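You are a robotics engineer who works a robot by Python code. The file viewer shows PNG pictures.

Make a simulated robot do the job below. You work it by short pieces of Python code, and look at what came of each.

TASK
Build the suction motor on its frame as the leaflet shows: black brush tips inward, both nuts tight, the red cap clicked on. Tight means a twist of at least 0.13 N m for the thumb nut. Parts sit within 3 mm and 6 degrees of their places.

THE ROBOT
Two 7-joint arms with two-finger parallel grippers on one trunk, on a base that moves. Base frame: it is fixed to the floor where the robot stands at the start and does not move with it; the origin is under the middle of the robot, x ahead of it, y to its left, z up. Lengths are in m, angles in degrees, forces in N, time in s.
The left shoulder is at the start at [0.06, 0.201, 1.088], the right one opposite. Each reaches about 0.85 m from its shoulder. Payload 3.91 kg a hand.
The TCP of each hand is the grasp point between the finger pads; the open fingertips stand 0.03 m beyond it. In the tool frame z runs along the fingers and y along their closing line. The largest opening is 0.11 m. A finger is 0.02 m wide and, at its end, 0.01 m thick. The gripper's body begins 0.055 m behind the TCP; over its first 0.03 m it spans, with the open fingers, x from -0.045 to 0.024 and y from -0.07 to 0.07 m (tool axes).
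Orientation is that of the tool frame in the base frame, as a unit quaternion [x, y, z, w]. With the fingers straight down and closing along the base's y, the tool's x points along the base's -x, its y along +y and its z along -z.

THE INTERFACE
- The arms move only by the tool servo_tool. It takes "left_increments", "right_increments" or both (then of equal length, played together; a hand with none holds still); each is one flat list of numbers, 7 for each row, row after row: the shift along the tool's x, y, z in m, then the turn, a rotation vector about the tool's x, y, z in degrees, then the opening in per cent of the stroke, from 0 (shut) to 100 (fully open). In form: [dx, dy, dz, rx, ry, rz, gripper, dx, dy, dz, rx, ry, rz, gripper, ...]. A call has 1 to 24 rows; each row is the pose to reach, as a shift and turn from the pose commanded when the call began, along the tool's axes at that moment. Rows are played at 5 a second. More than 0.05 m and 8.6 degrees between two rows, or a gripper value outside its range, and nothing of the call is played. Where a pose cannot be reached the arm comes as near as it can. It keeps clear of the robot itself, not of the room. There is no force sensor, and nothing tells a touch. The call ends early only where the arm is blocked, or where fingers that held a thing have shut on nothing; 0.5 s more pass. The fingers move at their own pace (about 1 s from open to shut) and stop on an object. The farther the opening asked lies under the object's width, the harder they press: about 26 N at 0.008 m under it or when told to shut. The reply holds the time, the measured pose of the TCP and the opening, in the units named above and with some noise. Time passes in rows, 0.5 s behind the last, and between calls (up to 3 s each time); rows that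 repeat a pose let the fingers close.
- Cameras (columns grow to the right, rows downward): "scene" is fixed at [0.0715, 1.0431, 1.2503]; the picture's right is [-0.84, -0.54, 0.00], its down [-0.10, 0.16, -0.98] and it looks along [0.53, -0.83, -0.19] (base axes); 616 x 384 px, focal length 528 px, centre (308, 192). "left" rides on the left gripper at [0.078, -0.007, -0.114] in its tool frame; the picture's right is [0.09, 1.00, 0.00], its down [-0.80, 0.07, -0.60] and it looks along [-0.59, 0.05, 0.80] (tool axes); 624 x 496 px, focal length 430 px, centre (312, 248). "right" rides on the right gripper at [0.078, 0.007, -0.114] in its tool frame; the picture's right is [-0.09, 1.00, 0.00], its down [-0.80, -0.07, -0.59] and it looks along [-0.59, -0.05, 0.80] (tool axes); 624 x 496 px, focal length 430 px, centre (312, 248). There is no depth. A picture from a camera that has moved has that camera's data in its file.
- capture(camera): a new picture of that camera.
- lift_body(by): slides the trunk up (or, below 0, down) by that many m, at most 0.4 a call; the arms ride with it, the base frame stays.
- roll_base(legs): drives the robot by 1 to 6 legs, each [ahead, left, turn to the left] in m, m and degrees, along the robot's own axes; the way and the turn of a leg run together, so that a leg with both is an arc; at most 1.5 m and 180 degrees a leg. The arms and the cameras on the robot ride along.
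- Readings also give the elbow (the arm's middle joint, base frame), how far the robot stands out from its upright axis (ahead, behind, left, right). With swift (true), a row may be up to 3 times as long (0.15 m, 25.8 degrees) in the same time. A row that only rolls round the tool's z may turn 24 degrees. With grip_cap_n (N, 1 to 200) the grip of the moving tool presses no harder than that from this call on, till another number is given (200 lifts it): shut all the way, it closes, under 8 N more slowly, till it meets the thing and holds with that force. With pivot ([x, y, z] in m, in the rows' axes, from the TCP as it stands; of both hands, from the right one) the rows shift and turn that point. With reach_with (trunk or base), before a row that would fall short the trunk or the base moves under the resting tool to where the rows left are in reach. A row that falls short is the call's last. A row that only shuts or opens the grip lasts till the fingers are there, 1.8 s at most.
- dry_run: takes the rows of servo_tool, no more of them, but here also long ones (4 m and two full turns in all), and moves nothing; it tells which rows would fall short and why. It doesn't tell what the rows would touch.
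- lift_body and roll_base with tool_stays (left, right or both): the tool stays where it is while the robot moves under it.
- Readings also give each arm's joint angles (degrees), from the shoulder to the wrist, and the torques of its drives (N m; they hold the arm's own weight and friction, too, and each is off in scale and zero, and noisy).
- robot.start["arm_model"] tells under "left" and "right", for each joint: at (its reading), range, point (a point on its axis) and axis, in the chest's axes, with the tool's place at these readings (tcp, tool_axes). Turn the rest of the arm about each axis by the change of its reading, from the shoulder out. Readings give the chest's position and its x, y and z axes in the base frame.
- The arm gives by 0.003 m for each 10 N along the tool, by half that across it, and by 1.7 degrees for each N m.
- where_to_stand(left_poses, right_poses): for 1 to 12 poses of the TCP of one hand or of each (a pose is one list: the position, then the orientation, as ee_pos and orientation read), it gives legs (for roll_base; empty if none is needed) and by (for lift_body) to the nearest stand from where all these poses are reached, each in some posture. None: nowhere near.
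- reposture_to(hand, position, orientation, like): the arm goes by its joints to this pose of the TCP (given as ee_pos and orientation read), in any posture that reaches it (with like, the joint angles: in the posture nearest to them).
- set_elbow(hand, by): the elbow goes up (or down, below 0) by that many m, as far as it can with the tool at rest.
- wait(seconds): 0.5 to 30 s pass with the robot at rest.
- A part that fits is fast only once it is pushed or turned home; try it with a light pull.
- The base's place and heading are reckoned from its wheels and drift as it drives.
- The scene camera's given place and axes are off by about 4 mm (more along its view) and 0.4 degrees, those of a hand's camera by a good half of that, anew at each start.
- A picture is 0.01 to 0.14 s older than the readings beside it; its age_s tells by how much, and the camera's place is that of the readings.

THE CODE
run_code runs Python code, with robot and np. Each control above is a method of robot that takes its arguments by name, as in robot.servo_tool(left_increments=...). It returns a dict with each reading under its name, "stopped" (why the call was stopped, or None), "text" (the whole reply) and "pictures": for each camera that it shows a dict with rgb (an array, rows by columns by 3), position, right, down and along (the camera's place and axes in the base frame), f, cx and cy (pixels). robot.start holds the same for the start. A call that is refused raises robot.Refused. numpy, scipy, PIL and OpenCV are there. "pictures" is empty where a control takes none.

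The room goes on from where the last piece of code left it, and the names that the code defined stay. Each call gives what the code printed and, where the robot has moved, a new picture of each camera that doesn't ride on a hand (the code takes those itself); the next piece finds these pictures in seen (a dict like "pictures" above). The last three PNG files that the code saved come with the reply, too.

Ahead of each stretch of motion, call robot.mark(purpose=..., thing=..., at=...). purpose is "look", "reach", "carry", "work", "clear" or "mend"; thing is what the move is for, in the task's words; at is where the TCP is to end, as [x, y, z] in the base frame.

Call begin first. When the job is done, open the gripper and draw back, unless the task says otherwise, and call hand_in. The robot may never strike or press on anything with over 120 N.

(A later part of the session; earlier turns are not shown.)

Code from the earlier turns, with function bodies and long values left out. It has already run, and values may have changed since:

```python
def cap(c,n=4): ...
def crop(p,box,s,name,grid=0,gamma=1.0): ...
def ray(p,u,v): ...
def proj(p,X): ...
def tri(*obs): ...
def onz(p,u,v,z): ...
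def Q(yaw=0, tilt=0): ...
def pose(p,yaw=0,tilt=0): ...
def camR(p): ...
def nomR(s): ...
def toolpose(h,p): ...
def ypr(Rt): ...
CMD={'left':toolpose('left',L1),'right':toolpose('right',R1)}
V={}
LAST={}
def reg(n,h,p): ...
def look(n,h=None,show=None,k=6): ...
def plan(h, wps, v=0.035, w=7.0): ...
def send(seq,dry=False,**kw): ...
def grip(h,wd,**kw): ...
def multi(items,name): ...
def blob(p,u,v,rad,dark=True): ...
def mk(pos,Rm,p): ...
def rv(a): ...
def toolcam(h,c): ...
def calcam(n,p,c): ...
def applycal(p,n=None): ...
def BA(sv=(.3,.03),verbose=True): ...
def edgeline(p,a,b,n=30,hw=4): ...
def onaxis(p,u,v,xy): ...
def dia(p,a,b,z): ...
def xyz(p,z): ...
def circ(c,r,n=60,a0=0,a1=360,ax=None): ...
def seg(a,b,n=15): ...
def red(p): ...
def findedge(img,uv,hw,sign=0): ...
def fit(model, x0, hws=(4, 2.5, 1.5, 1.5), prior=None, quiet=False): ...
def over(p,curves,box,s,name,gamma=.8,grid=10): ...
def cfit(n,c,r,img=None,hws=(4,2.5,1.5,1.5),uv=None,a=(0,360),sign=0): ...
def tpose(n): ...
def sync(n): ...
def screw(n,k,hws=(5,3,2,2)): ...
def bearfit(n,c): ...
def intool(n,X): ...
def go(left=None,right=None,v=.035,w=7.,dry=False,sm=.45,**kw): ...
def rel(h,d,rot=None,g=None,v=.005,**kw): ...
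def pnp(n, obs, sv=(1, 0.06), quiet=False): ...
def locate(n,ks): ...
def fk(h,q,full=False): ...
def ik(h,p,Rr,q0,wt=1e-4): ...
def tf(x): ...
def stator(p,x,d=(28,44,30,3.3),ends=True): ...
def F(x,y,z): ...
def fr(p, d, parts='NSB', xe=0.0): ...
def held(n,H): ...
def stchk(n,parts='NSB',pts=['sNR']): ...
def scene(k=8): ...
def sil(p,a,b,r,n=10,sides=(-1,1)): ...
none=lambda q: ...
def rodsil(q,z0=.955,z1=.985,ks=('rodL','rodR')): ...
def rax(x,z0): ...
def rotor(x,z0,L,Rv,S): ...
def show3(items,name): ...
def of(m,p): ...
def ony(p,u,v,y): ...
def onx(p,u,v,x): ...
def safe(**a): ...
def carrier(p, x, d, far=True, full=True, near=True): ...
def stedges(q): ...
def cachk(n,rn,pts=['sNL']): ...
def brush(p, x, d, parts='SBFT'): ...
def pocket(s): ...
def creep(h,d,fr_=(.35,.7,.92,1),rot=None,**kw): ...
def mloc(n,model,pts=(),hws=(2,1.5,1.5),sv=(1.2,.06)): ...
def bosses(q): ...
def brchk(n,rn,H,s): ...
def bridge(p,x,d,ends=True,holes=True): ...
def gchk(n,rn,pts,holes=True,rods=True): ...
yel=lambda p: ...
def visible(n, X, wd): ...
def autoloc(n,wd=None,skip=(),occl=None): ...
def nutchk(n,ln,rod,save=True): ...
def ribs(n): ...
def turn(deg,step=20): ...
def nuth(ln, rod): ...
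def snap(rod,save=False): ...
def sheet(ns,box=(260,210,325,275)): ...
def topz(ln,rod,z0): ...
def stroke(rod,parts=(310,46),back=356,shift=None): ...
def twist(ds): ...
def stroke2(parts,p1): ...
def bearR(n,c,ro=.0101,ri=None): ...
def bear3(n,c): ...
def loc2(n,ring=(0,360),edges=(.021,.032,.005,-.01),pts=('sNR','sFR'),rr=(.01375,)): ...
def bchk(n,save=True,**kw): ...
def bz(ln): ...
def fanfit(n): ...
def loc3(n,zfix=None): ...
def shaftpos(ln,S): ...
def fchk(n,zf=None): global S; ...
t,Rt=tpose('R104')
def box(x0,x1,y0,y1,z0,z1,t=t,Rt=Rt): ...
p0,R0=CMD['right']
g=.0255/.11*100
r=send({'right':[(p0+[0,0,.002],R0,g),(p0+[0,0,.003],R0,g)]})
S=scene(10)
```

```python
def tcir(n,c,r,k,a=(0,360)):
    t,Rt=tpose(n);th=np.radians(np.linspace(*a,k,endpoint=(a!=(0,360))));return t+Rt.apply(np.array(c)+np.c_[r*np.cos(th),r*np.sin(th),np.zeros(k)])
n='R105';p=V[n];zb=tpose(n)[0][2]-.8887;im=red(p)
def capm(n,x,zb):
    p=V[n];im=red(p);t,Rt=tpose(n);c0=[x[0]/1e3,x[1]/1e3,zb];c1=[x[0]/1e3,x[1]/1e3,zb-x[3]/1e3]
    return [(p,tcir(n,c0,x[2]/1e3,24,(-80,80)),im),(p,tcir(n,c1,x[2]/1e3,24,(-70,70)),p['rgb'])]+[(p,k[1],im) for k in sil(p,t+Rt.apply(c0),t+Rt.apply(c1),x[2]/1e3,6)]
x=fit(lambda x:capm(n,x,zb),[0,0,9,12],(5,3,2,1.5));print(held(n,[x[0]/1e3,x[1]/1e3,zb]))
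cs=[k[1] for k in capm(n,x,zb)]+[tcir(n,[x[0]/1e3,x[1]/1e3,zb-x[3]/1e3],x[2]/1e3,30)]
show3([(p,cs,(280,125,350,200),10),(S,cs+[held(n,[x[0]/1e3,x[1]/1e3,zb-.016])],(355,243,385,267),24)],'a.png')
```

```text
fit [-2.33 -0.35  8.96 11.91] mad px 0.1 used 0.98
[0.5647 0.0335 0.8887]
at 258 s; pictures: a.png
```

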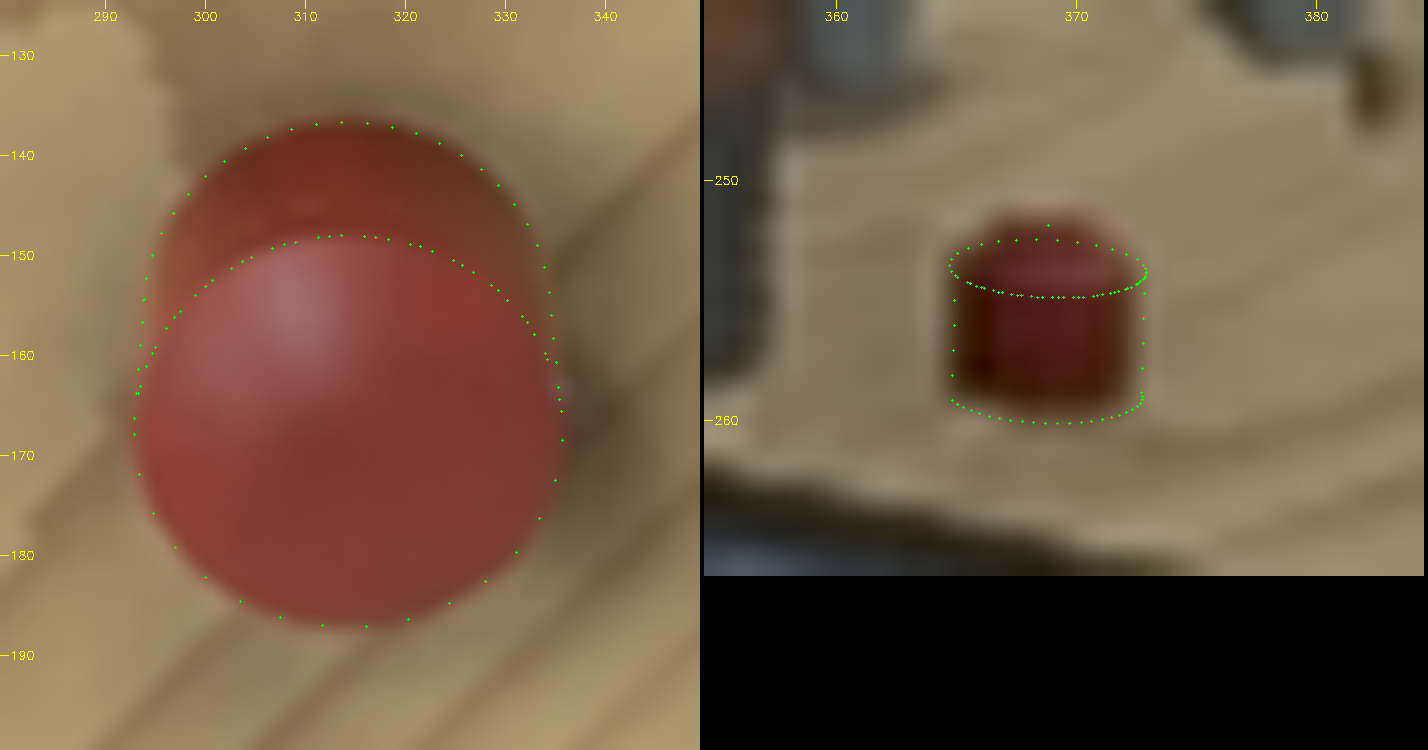

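```python
safe(right=[((.5643,.0330,.9205),Q(-45,0),.027,.013)])
look('R106');n='R106';p=V[n];zb=tpose(n)[0][2]-.8887
x=fit(lambda x:capm(n,x,zb),[0,0,9,12],(6,4,2,1.5));print(zb)
y=fit(lambda x:capm(n,[x[0],x[1],8.96,11.9],x[2]/1e3),[x[0],x[1],zb*1e3],(2,1.5))
over(p,[k[1] for k in capm(n,x,zb)],(220,120,410,270),5,'a.png')
```

```text
every row is in reach
t 259.6 right [0.5625, 0.0341, 0.921] w 0.0262 q [-46.1, 47.6, -44.8, 107.1, 18.6, 40.6, 41.6] tau [-3.99, -10.63, -1.09, -4.32, 0.01, 0.06, 0.02]
R106 tool [0.5628 0.0334 0.92  ] [-45.34  -0.09   0.17] cmd [0.5643 0.033  0.9205] [-45.   0.  -0.] rd (array([0.5625, 0.0341, 0.921 ]), array([0.385, 0.923, 0.003, 0.001]), 0.0262)
fit [-0.85  0.72  8.98 12.18] mad px 0.1 used 0.92
0.03130135914078369
fit [-0.35  0.76 30.18] mad px 0.12 used 0.92
at 260 s; pictures: scene, a.png
```

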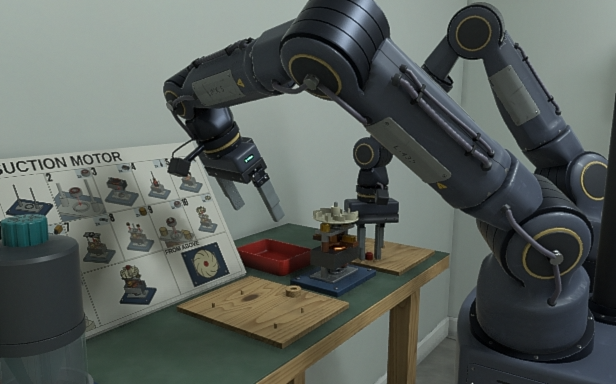

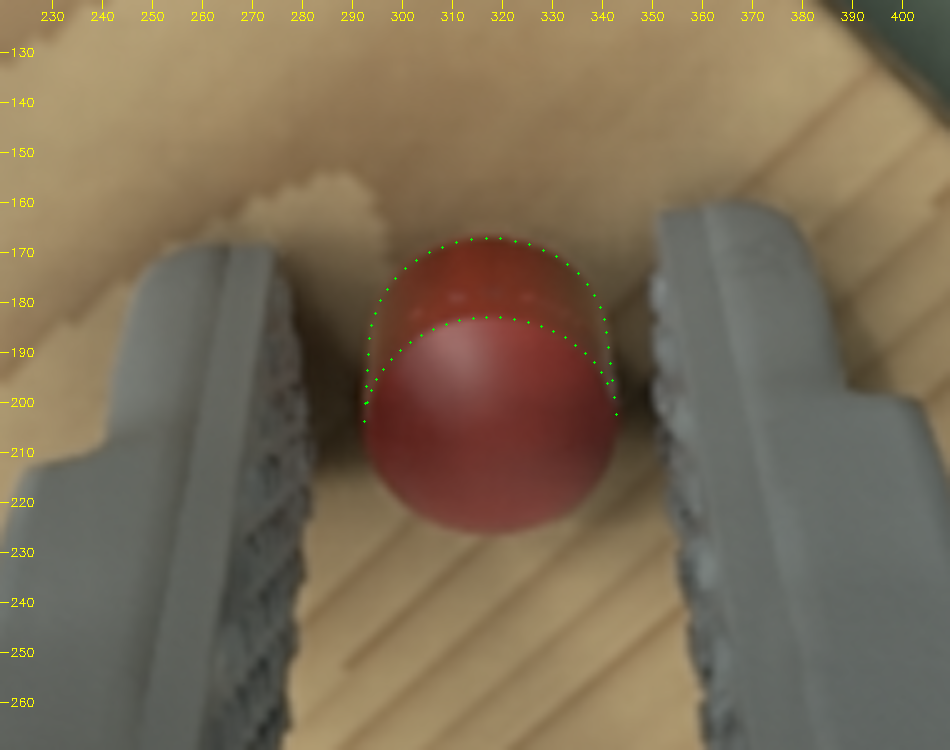

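```python
p0,R0=CMD['right']
send({'right':[(p0+[.0007,0,.0005],R0,0)]*3},grip_cap_n=200)
assert .014<LAST['right_width']<.0195
def capfit(n,zb=.032):
    x=fit(lambda x:capm(n,x,zb),[-.5,0,9,12],(6,4,2,1.5));y=fit(lambda x:capm(n,[x[0],x[1],8.98,12.1],x[2]/1e3),[x[0],x[1],zb*1e3],(2,1.5));return x,y
look('R107');capfit('R107')
robot.mark(purpose='carry',thing='red cap',at=[.5742,.1684,1.072])
safe(right=[((.565,.033,.955),None,None,.025),((.565,.036,1.07),Q(-50,0),None),((.571,.125,1.092),Q(-88,0),None,.03),((.5724,.157,1.081),Q(-90,0),None,.009)])
look('R108');look('L108');S=scene(10);x,y=capfit('R108')
crop(V['R108'],(170,0,460,260),4,'a.png',10);multi([(V['L108'],(225,215,365,320),6,10,.7),(S,(305,175,365,235),10,10,.8)],'b.png')
```

```text
t 260.6 right [0.563, 0.0333, 0.921] w 0.0172 q [-46.2, 47.6, -44.9, 106.9, 18.5, 40.9, 41.7] tau [-3.98, -11.07, -1.11, -3.99, 0.04, -0.01, 0.01]
R107 tool [0.5632 0.0339 0.9222] [-45.25   0.01   0.14] cmd [0.565 0.033 0.921] [-45.   0.  -0.] rd (array([0.563 , 0.0333, 0.921 ]), array([0.385, 0.923, 0.002, 0.001]), 0.0172)
fit [-0.58 -0.22  8.58 12.33] mad px 0.2 used 0.88
fit [-1.75 -0.21 33.3 ] mad px 0.22 used 0.85
every row is in reach
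t 264.3 right [0.5725, 0.1585, 1.0823] w 0.0172 q [-69.1, 50.0, -60.5, 84.6, 24.2, 73.9, 99.2] tau [-3.64, -10.8, -2.18, -6.13, 0.04, 0.07, 0.04]
R108 tool [0.5744 0.1566 1.0814] [-89.94   0.23   0.41] cmd [0.5724 0.157  1.081 ] [-90.   0.  -0.] rd (array([0.5725, 0.1585, 1.0823]), array([ 0.707,  0.707,  0.002, -0.004]), 0.0172)
L108 tool [0.6246 0.3658 1.0742] [-103.08    7.73  -29.14] cmd [0.625 0.365 1.075] [-103.06    7.44  -29.15] rd (array([0.6241, 0.3646, 1.0741]), array([ 0.767,  0.586, -0.208,  0.155]), 0.1022)
fit [-0.68 -0.21  8.53 12.27] mad px 0.26 used 0.85
fit [-1.42 -0.17 32.37] mad px 0.21 used 0.78
at 264 s; pictures: scene, a.png, b.png
```

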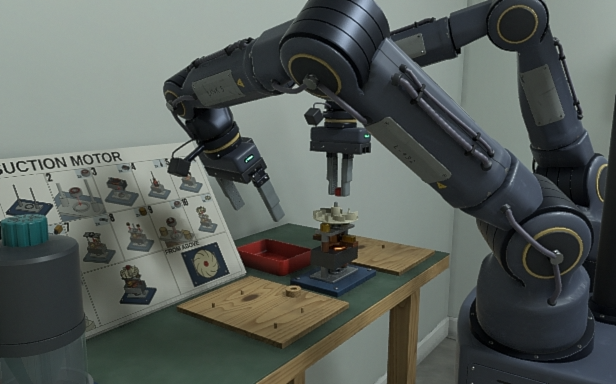

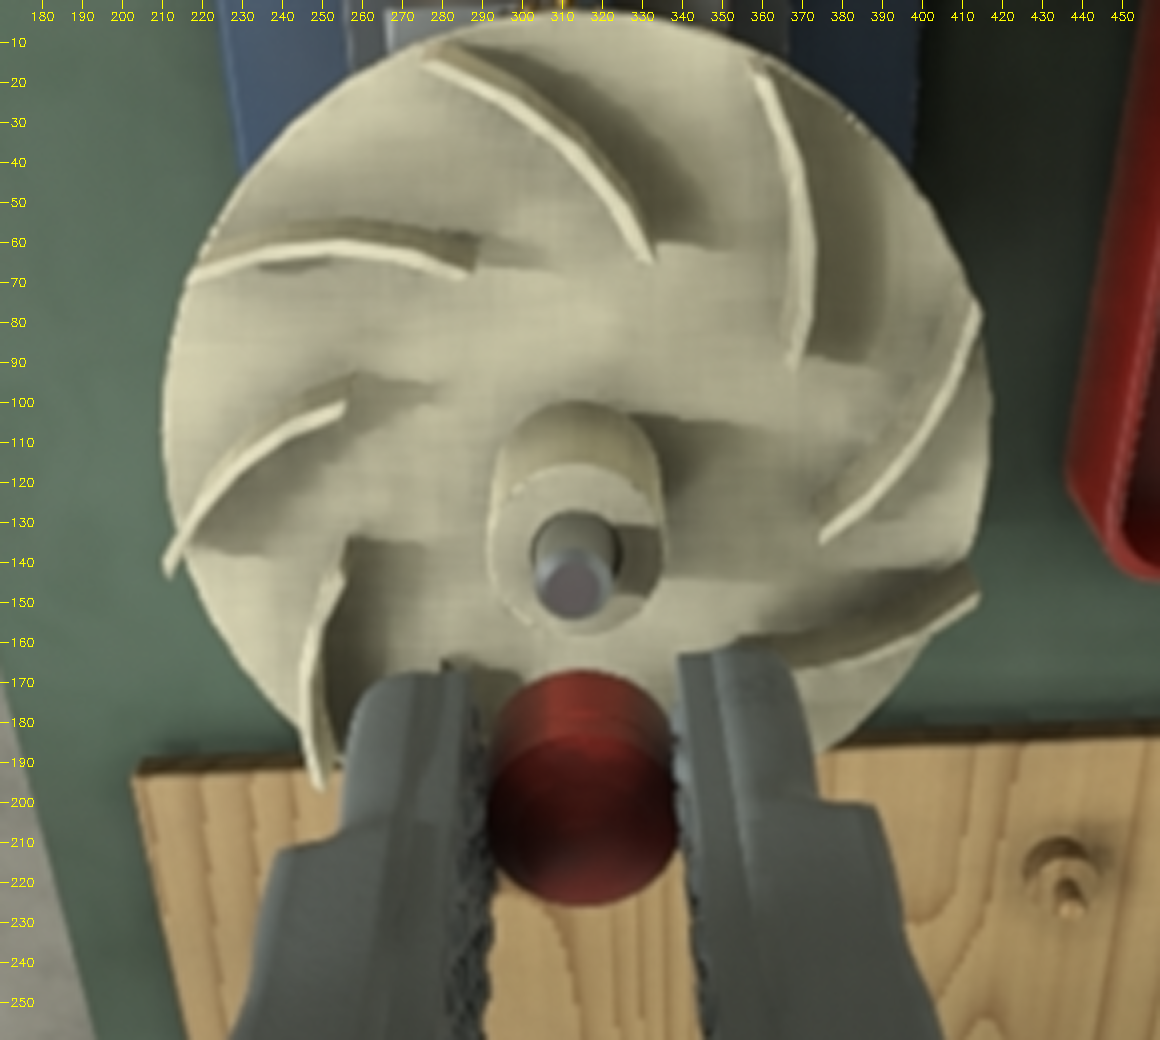

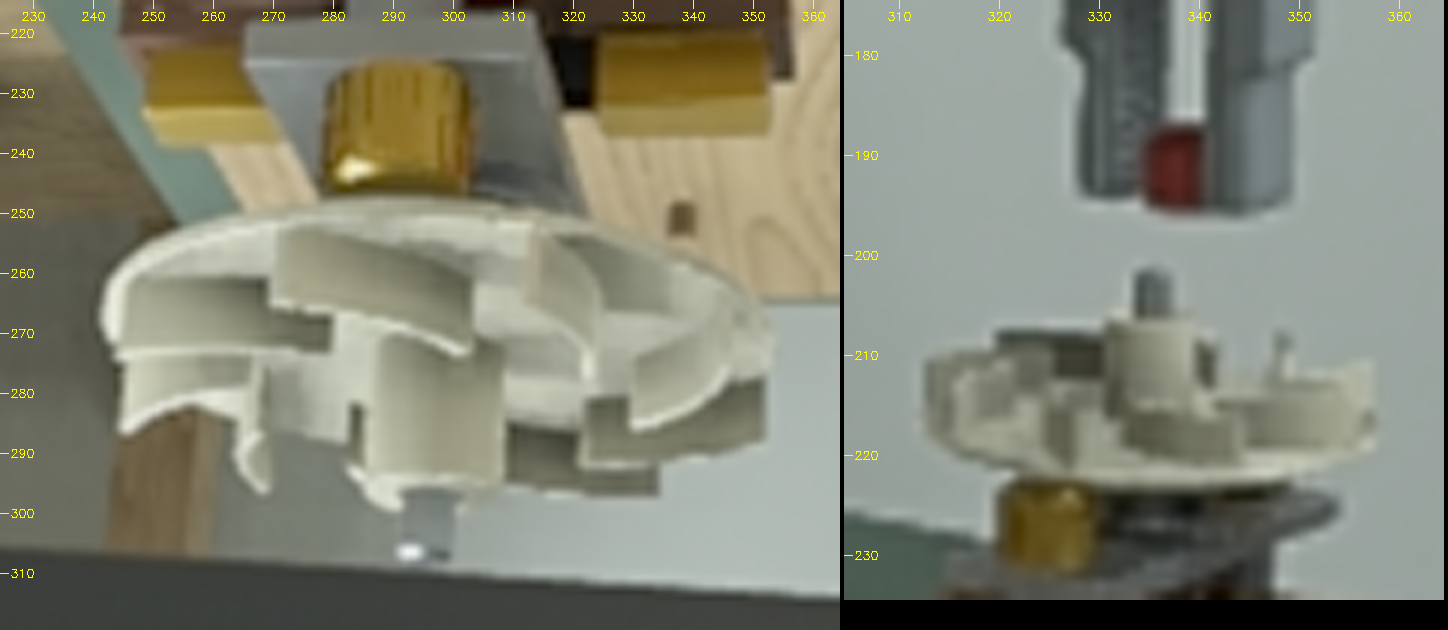

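```python
HC=np.array([-.0009,-.0002,.0314])
def discfit(n,c0):
    p=V[n]
    return fit(lambda x:[(p,tcir(n,x/1e3,.04456,60,(-100,100)))],np.array(c0)*1e3,(6,4,2,1.5))/1e3
def topfit(n,uv,z):
    p=V[n];t,Rt=tpose(n);c=intool(n,onz(p,*uv,t[2]-z))
    x=fit(lambda x:[(p,tcir(n,[x[0]/1e3,x[1]/1e3,z],x[2]/1e3,30))],[c[0]*1e3,c[1]*1e3,2.8],(1.5,1.5,1));return np.array([x[0]/1e3,x[1]/1e3,z])
d4=discfit('R104',[.0005,0,.036])
n='R108';d8=discfit(n,intool(n,[.5742,.1687,1.011]))
print('disc',d4,d8,'tcp z from disc',1.0474+d8[2]-d4[2])
zs=d8[2]-d4[2]+.008
s8=topfit(n,(313.2,146.5),zs);print('shaft in tool',s8,'shaft-disc',s8-d8,'need',tpose(n)[1].apply(s8-HC)*1e3,held(n,s8))
cc=[tcir(n,s8,.0028,20),tcir(n,HC,.009,30),tcir(n,HC-[0,0,.0121],.009,30),tcir(n,d8,.04456,90)]
show3([(V[n],cc,(260,90,370,235),6),(S,cc,(305,175,365,235),12)],'a.png')
```

```text
fit [ 0.46 -0.12 35.9 ] mad px 0.2 used 0.98
fit [11.69  0.66 70.81] mad px 0.11 used 1.0
disc [ 0.0005 -0.0001  0.0359] [0.0117 0.0007 0.0708] tcp z from disc 1.082301788638488
fit [10.79  0.05  2.88] mad px 0.2 used 0.9
shaft in tool [0.0108 0.0001 0.0429] shaft-disc [-0.0009 -0.0006 -0.0279] need [  0.1936  11.7749 -11.4179] [0.5743 0.1677 1.0385]
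at 264 s; pictures: a.png
```

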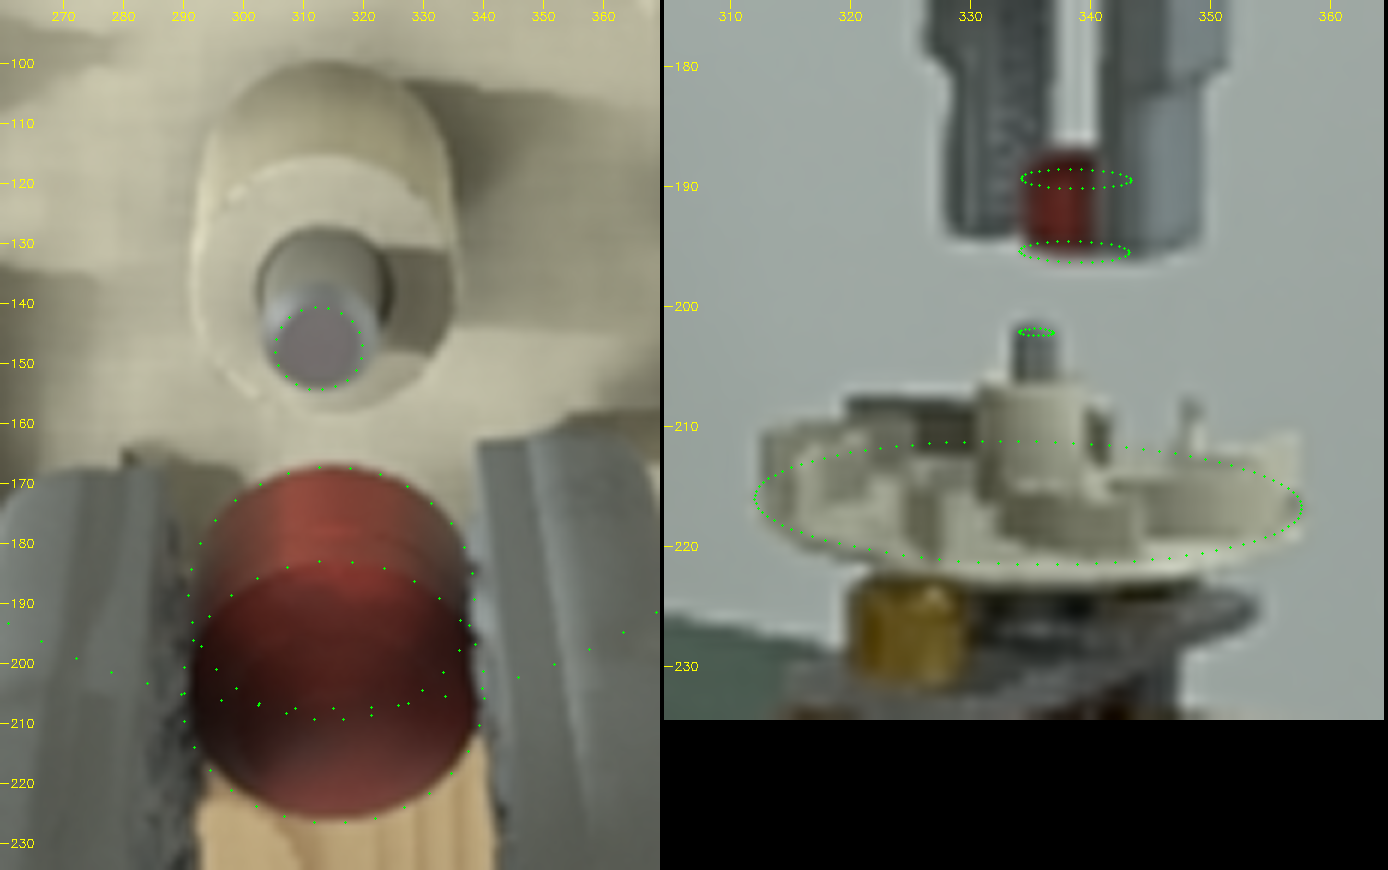

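```python
safe(right=[((.5729,.1690,1.0724),None,None,.006)])
SD=s8-d8
def cchk(n):
    global S
    look(n);ln='L'+n[1:];look(ln);S=scene(8);mloc(ln,none,['sNL','sFL','sFR'])
    d=discfit(n,intool(n,[.5745,.1690,1.0113]));s=d+SD;x,y=capfit(n,.0314)
    print('shaft top - cap bottom (base, mm)',tpose(n)[1].apply(s-HC)*1e3,'tcp z by disc',1.0474+d[2]-d4[2])
    cc=[tcir(n,s,.0028,20),tcir(n,HC,.009,30),tcir(n,HC-[0,0,.0121],.009,30)]
    over(V[n],cc,(260,110,370,240),6,'a.png');multi([(V[ln],(265,265,330,315),11,5,.7),(S,(318,185,352,220),16,5,.8)],'b.png');return s-HC
cchk('R109')
```

```text
every row is in reach
t 265.6 right [0.5725, 0.1705, 1.0734] w 0.0172 q [-69.7, 52.2, -60.8, 84.3, 26.2, 73.4, 99.4] tau [-3.66, -12.14, -2.41, -5.53, -0.02, -0.07, -0.01]
R109 tool [0.5747 0.1698 1.0731] [-89.97   0.17   0.34] cmd [0.5729 0.169  1.0724] [-90.   0.  -0.] rd (array([0.5725, 0.1705, 1.0734]), array([ 0.707,  0.707,  0.001, -0.003]), 0.0172)
L109 tool [0.6246 0.3659 1.0742] [-103.08    7.74  -29.15] cmd [0.625 0.365 1.075] [-103.06    7.44  -29.15] rd (array([0.624 , 0.3647, 1.0741]), array([ 0.767,  0.586, -0.208,  0.155]), 0.1022)
fit [-0.03 -1.   -0.77  0.02  0.01 -0.14] mad px 0.2 used 1.0
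L109 [ 1.  -0.5 -0.3] [0.6256 0.3654 1.0739] [-103.2     7.81  -29.11] cmd [0.625 0.365 1.075]
fit [-0.46  1.35 61.89] mad px 0.12 used 0.98
fit [ 0.3   0.1   8.21 12.89] mad px 0.2 used 0.85
fit [-9.67 -0.52 50.95] mad px 0.29 used 0.68
shaft top - cap bottom (base, mm) [ 0.9322 -0.4458 -2.5886] tcp z by disc 1.0733832126724423
at 266 s; pictures: scene, a.png, b.png
```

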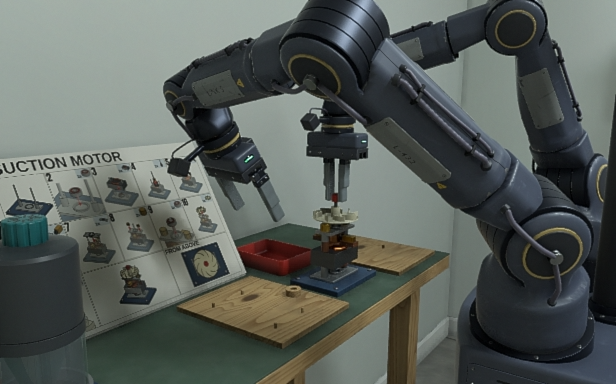

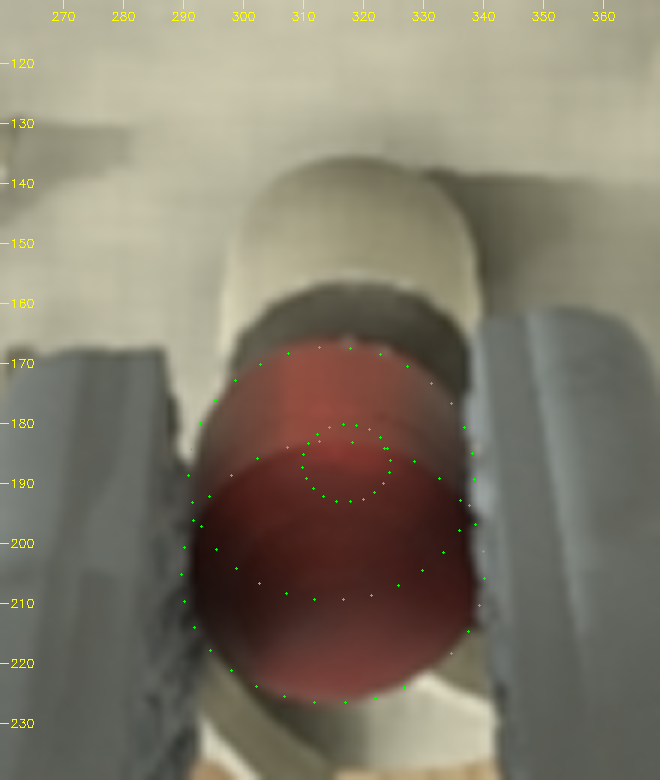

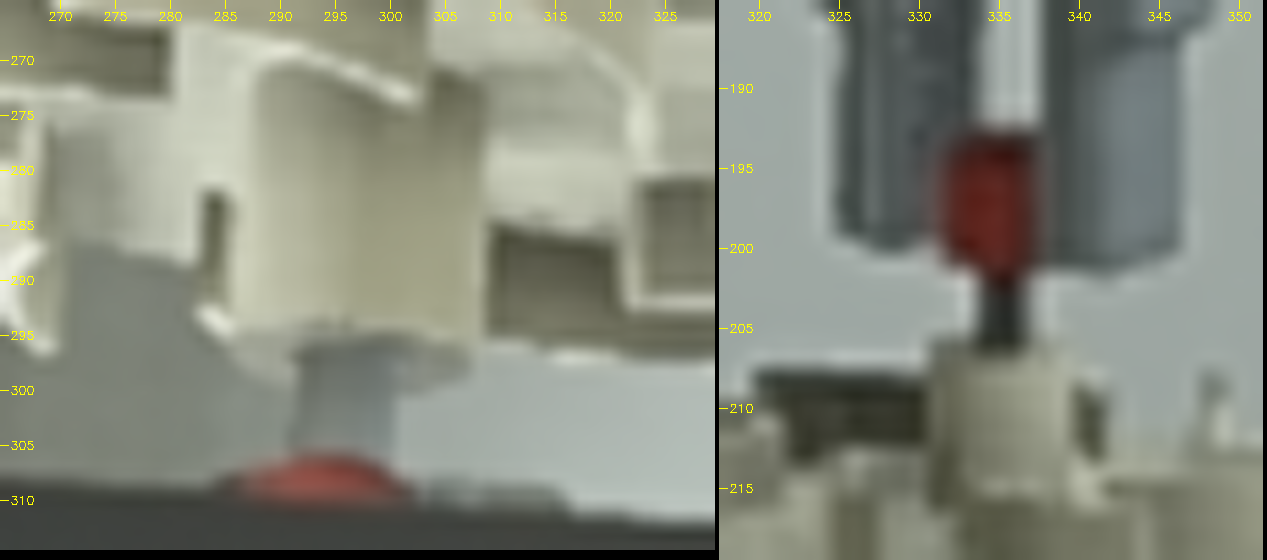

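```python
robot.mark(purpose='work',thing='red cap',at=[.5742,.1684,1.063])
p0,R0=CMD['right']
send({'right':[(p0+np.array(d),R0,0) for d in[(.0005,-.0002,-.001),(.0005,-.0002,-.0025),(.0005,-.0002,-.0045),(.0005,-.0002,-.007),(.0005,-.0002,-.0095),(.0005,-.0002,-.011)]]})
cchk('R110')
```

```text
t 267.1 right [0.5727, 0.1693, 1.0653] w 0.0172 q [-69.2, 52.7, -60.2, 85.0, 26.6, 72.1, 98.9] tau [-2.38, -10.02, -1.92, -5.03, 0.03, -0.16, -0.03]
R110 tool [0.5738 0.1695 1.0638] [-89.85   0.19   0.4 ] cmd [0.5734 0.1688 1.0614] [-90.   0.  -0.] rd (array([0.5727, 0.1693, 1.0653]), array([ 0.706,  0.708,  0.001, -0.004]), 0.0172)
L110 tool [0.6244 0.3658 1.0744] [-103.09    7.71  -29.14] cmd [0.625 0.365 1.075] [-103.06    7.44  -29.15] rd (array([0.6238, 0.3646, 1.0743]), array([ 0.767,  0.586, -0.207,  0.156]), 0.1022)
fit [ 0.22  0.8   0.47 -0.    0.   -0.04] mad px 0.19 used 1.0
L110 [ 0.7 -0.7 -0.5] [0.6251 0.3651 1.0738] [-103.13    7.73  -29.13] cmd [0.625 0.365 1.075]
fit [ 0.04  0.35 53.44] mad px 0.19 used 0.98
fit [ 0.02 -0.02  8.45 12.83] mad px 0.19 used 0.87
fit [-4.56 -0.3  39.79] mad px 0.18 used 0.6
shaft top - cap bottom (base, mm) [-0.0375 -0.0008  5.8661] tcp z by disc 1.064934160949652
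at 267 s; pictures: scene, a.png, b.png
```

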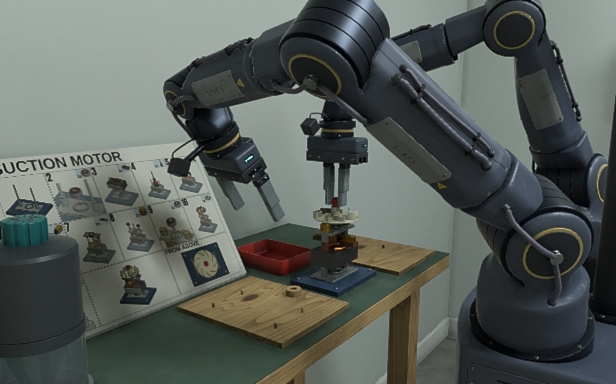

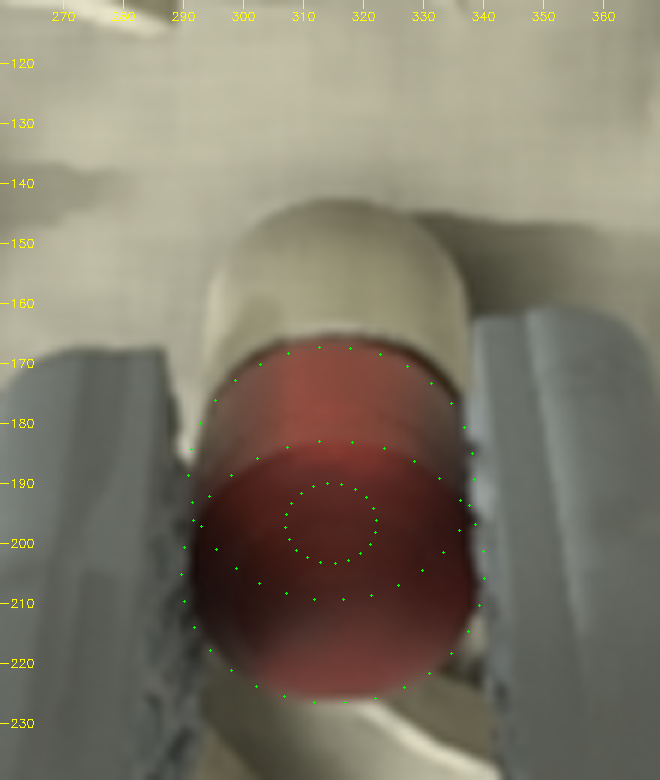

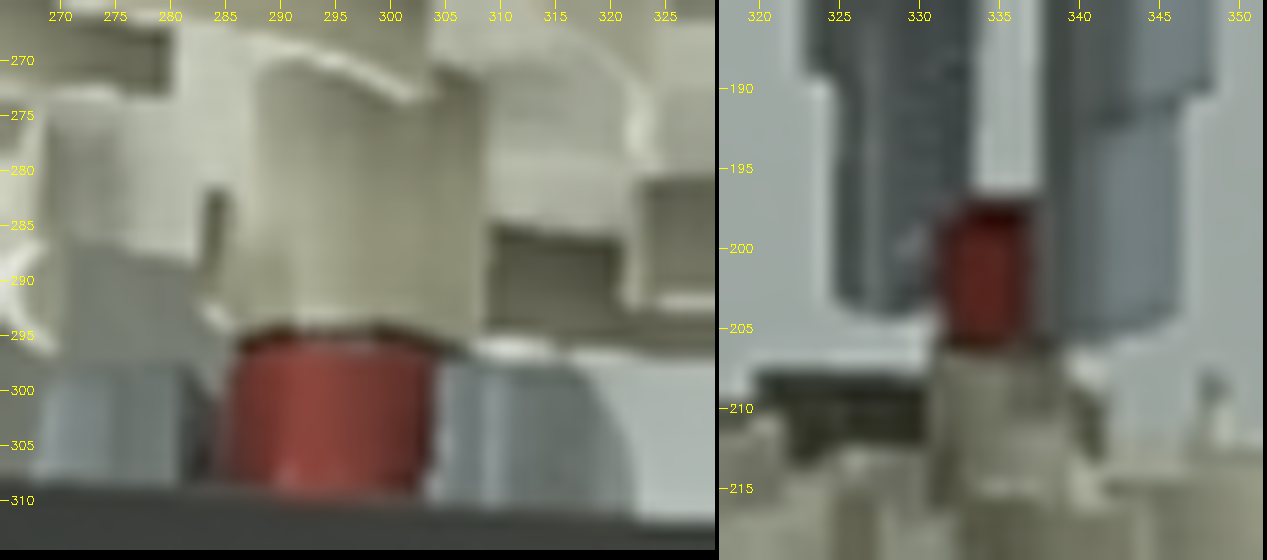

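```python
creep('right',(0,0,-.0055),(.35,.7,.92,1))
cchk('R111')
multi([(V[k],(275,285,315,312),16,5,.7) for k in('L110','L111')],'c.png')
```

```text
t 267.9 right [0.5735, 0.169, 1.0626] w 0.0172 q [-69.1, 52.7, -60.1, 85.3, 26.7, 71.6, 98.7] tau [-1.08, -7.08, -1.13, -2.14, -0.12, -0.27, 0.01]
R111 tool [0.5743 0.1691 1.0646] [-89.72   0.     0.49] cmd [0.5734 0.1688 1.0559] [-90.   0.  -0.] rd (array([0.5735, 0.169 , 1.0626]), array([ 0.706,  0.708,  0.002, -0.004]), 0.0172)
L111 tool [0.6243 0.3658 1.0742] [-103.09    7.71  -29.14] cmd [0.625 0.365 1.075] [-103.06    7.44  -29.15] rd (array([0.6237, 0.3646, 1.0741]), array([ 0.767,  0.586, -0.207,  0.156]), 0.1022)
fit [ 0.29  0.58  0.32  0.    0.01 -0.09] mad px 0.19 used 1.0
L111 [ 0.8 -0.9 -0.7] [0.625  0.3648 1.0735] [-103.17    7.76  -29.13] cmd [0.625 0.365 1.075]
fit [ 0.23  0.2  52.38] mad px 0.2 used 1.0
fit [ 0.03 -0.06  8.37 12.75] mad px 0.21 used 0.9
fit [-5.71 -0.43 42.  ] mad px 0.3 used 0.72
shaft top - cap bottom (base, mm) [-0.2137  0.1646  6.9283] tcp z by disc 1.0638733571030612
at 268 s; pictures: scene, a.png, b.png, c.png
```

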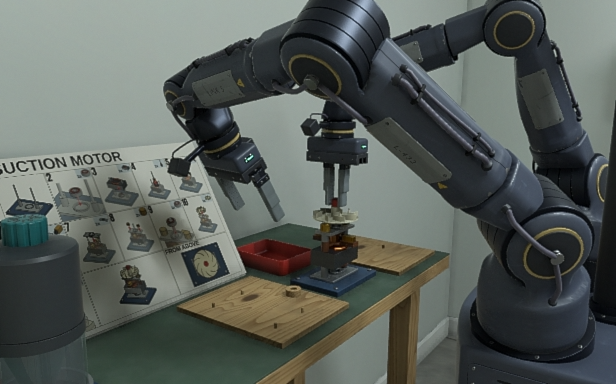

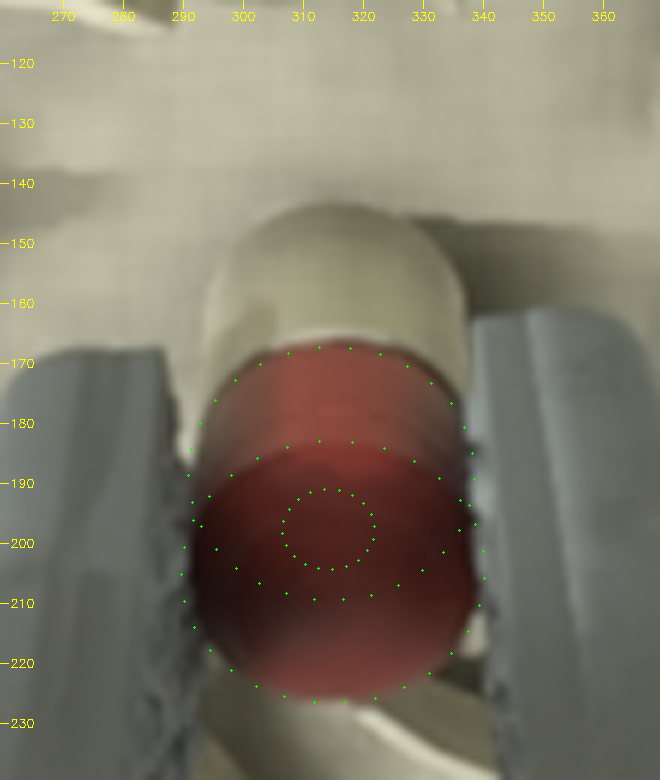

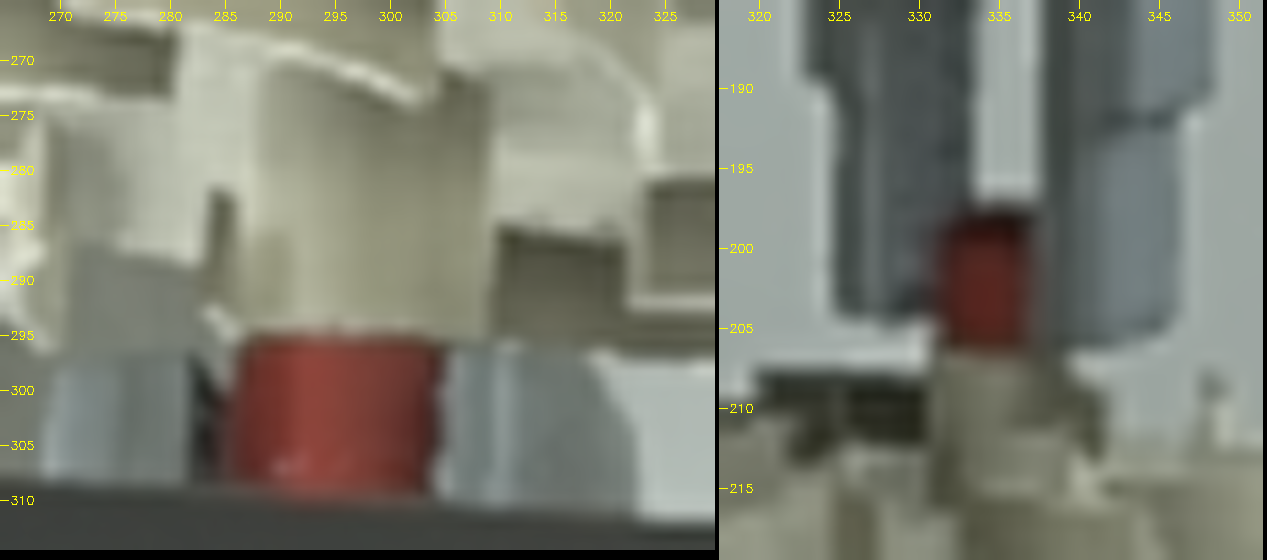

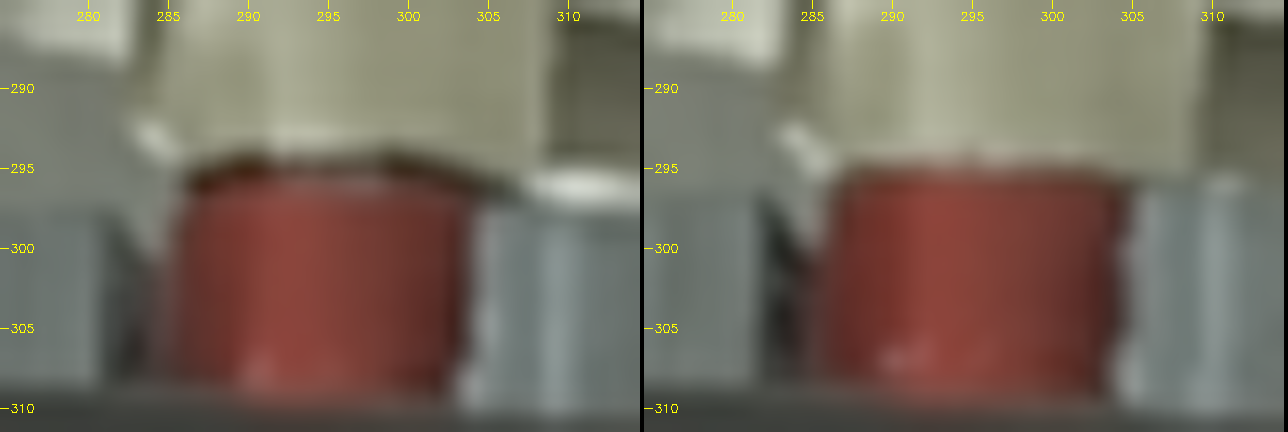

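```python
creep('right',(0,0,-.0035),(.5,.9,1))
cchk('R112')
multi([(V[k],(275,285,315,312),12,5,.7) for k in('L110','L111','L112')],'c.png')
```

```text
t 268.6 right [0.5727, 0.1682, 1.0624] w 0.0173 q [-69.1, 52.8, -60.0, 85.5, 26.7, 71.3, 98.7] tau [-1.21, -4.99, 0.01, -0.05, 0.17, -0.31, 0.01]
R112 tool [0.574  0.1687 1.0613] [-89.93  -0.17   0.5 ] cmd [0.5734 0.1688 1.0524] [-90.   0.  -0.] rd (array([0.5727, 0.1682, 1.0624]), array([ 0.706,  0.708,  0.003, -0.003]), 0.0173)
L112 tool [0.6243 0.3656 1.0742] [-103.09    7.72  -29.14] cmd [0.625 0.365 1.075] [-103.06    7.44  -29.15] rd (array([0.6238, 0.3644, 1.0741]), array([ 0.767,  0.586, -0.207,  0.156]), 0.1022)
fit [-0.02 -0.5  -0.3   0.01  0.01 -0.12] mad px 0.19 used 1.0
L112 [ 1.  -0.5 -0.3] [0.6253 0.3651 1.0739] [-103.19    7.78  -29.11] cmd [0.625 0.365 1.075]
fit [ 0.01  0.16 50.56] mad px 0.19 used 0.98
fit [-1.17 -0.22  8.62 12.52] mad px 0.22 used 0.83
fit [-0.72 -0.06 29.42] mad px 0.16 used 0.75
shaft top - cap bottom (base, mm) [-0.2752 -0.0706  8.7406] tcp z by disc 1.0620583071231853
at 269 s; pictures: scene, a.png, b.png, c.png
```

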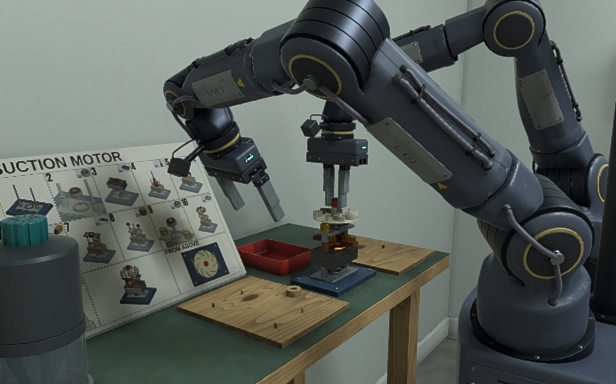

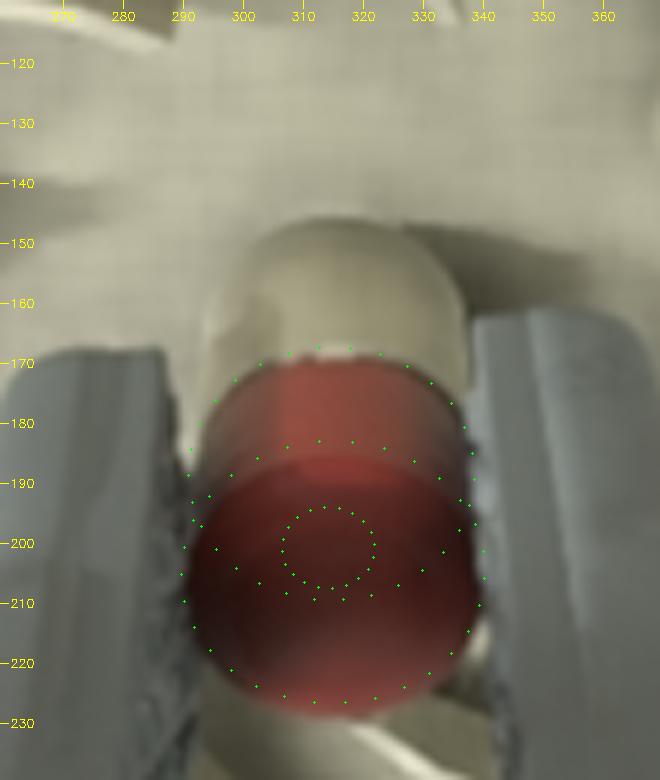

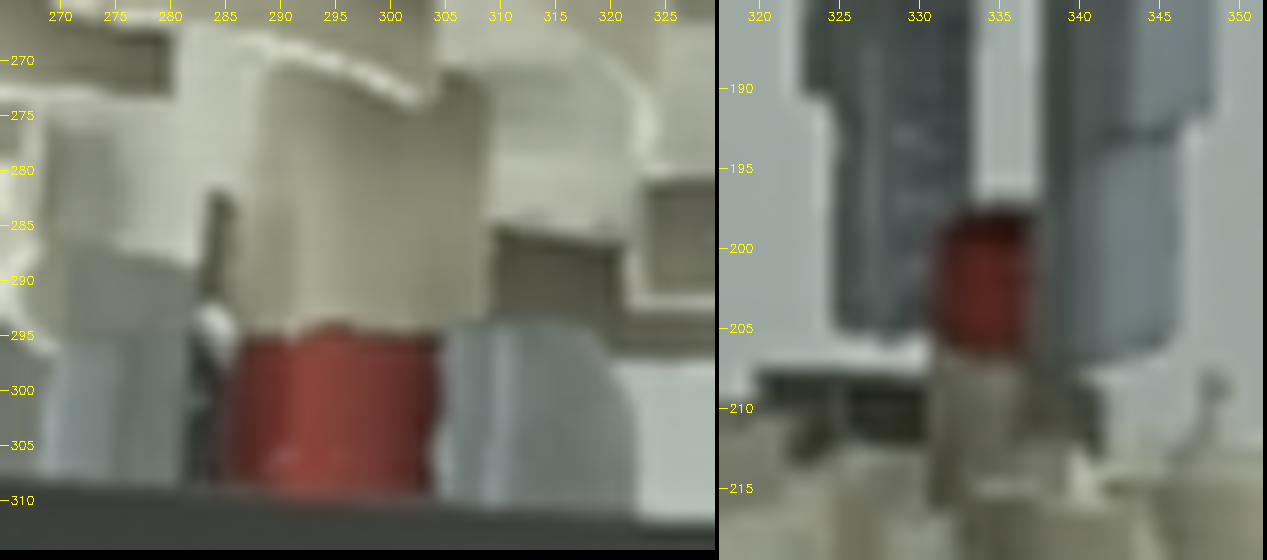

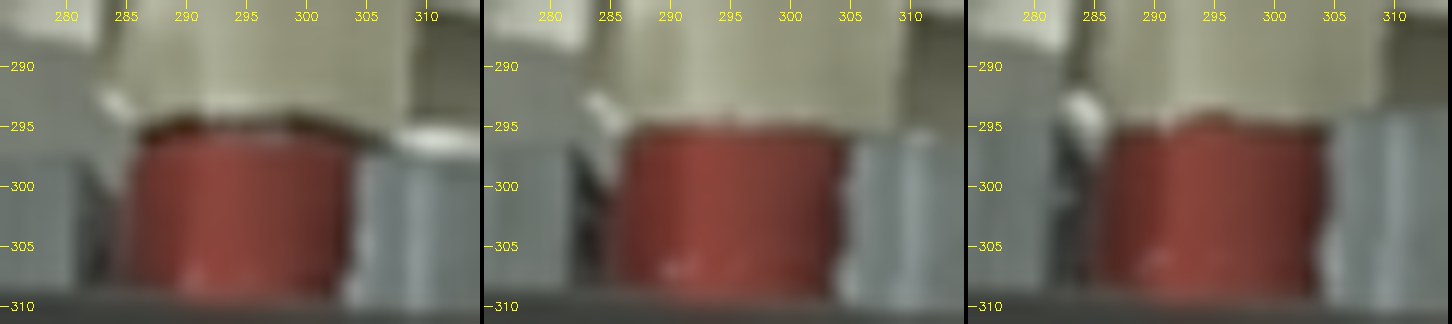

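```python
robot.mark(purpose='work',thing='red cap',at=[.5742,.1684,1.064])
creep('right',(0,0,.0114),(.35,.65,.85,.95,1))
cchk('R113')
multi([(V[k],(235,150,365,315),5,10,.7) for k in('L112','L113')],'c.png')
```

```text
t 269.8 right [0.5733, 0.1703, 1.063] w 0.0172 q [-68.9, 52.8, -59.9, 84.8, 26.5, 72.2, 99.1] tau [-4.51, -13.36, -3.4, -7.63, 0.05, -0.28, 0.06]
R113 tool [0.5754 0.17   1.0621] [-89.96   0.39   0.4 ] cmd [0.5734 0.1688 1.0638] [-90.   0.  -0.] rd (array([0.5733, 0.1703, 1.063 ]), array([ 0.707,  0.707, -0.001, -0.004]), 0.0172)
L113 tool [0.6248 0.3658 1.0745] [-103.07    7.72  -29.14] cmd [0.625 0.365 1.075] [-103.06    7.44  -29.15] rd (array([0.6242, 0.3646, 1.0744]), array([ 0.767,  0.586, -0.208,  0.155]), 0.1022)
fit [ 0.32  0.2   0.37  0.    0.01 -0.09] mad px 0.11 used 1.0
L113 [ 0.8 -0.8 -0.6] [0.6256 0.365  1.0738] [-103.15    7.77  -29.13] cmd [0.625 0.365 1.075]
fit [-0.46  0.03 51.57] mad px 0.11 used 1.0
fit [-0.95 -0.25  8.47 12.68] mad px 0.24 used 0.9
fit [-0.83 -0.07 29.62] mad px 0.32 used 0.87
shaft top - cap bottom (base, mm) [-0.3226 -0.512   7.735 ] tcp z by disc 1.0630639836228744
at 270 s; pictures: scene, a.png, b.png, c.png
```

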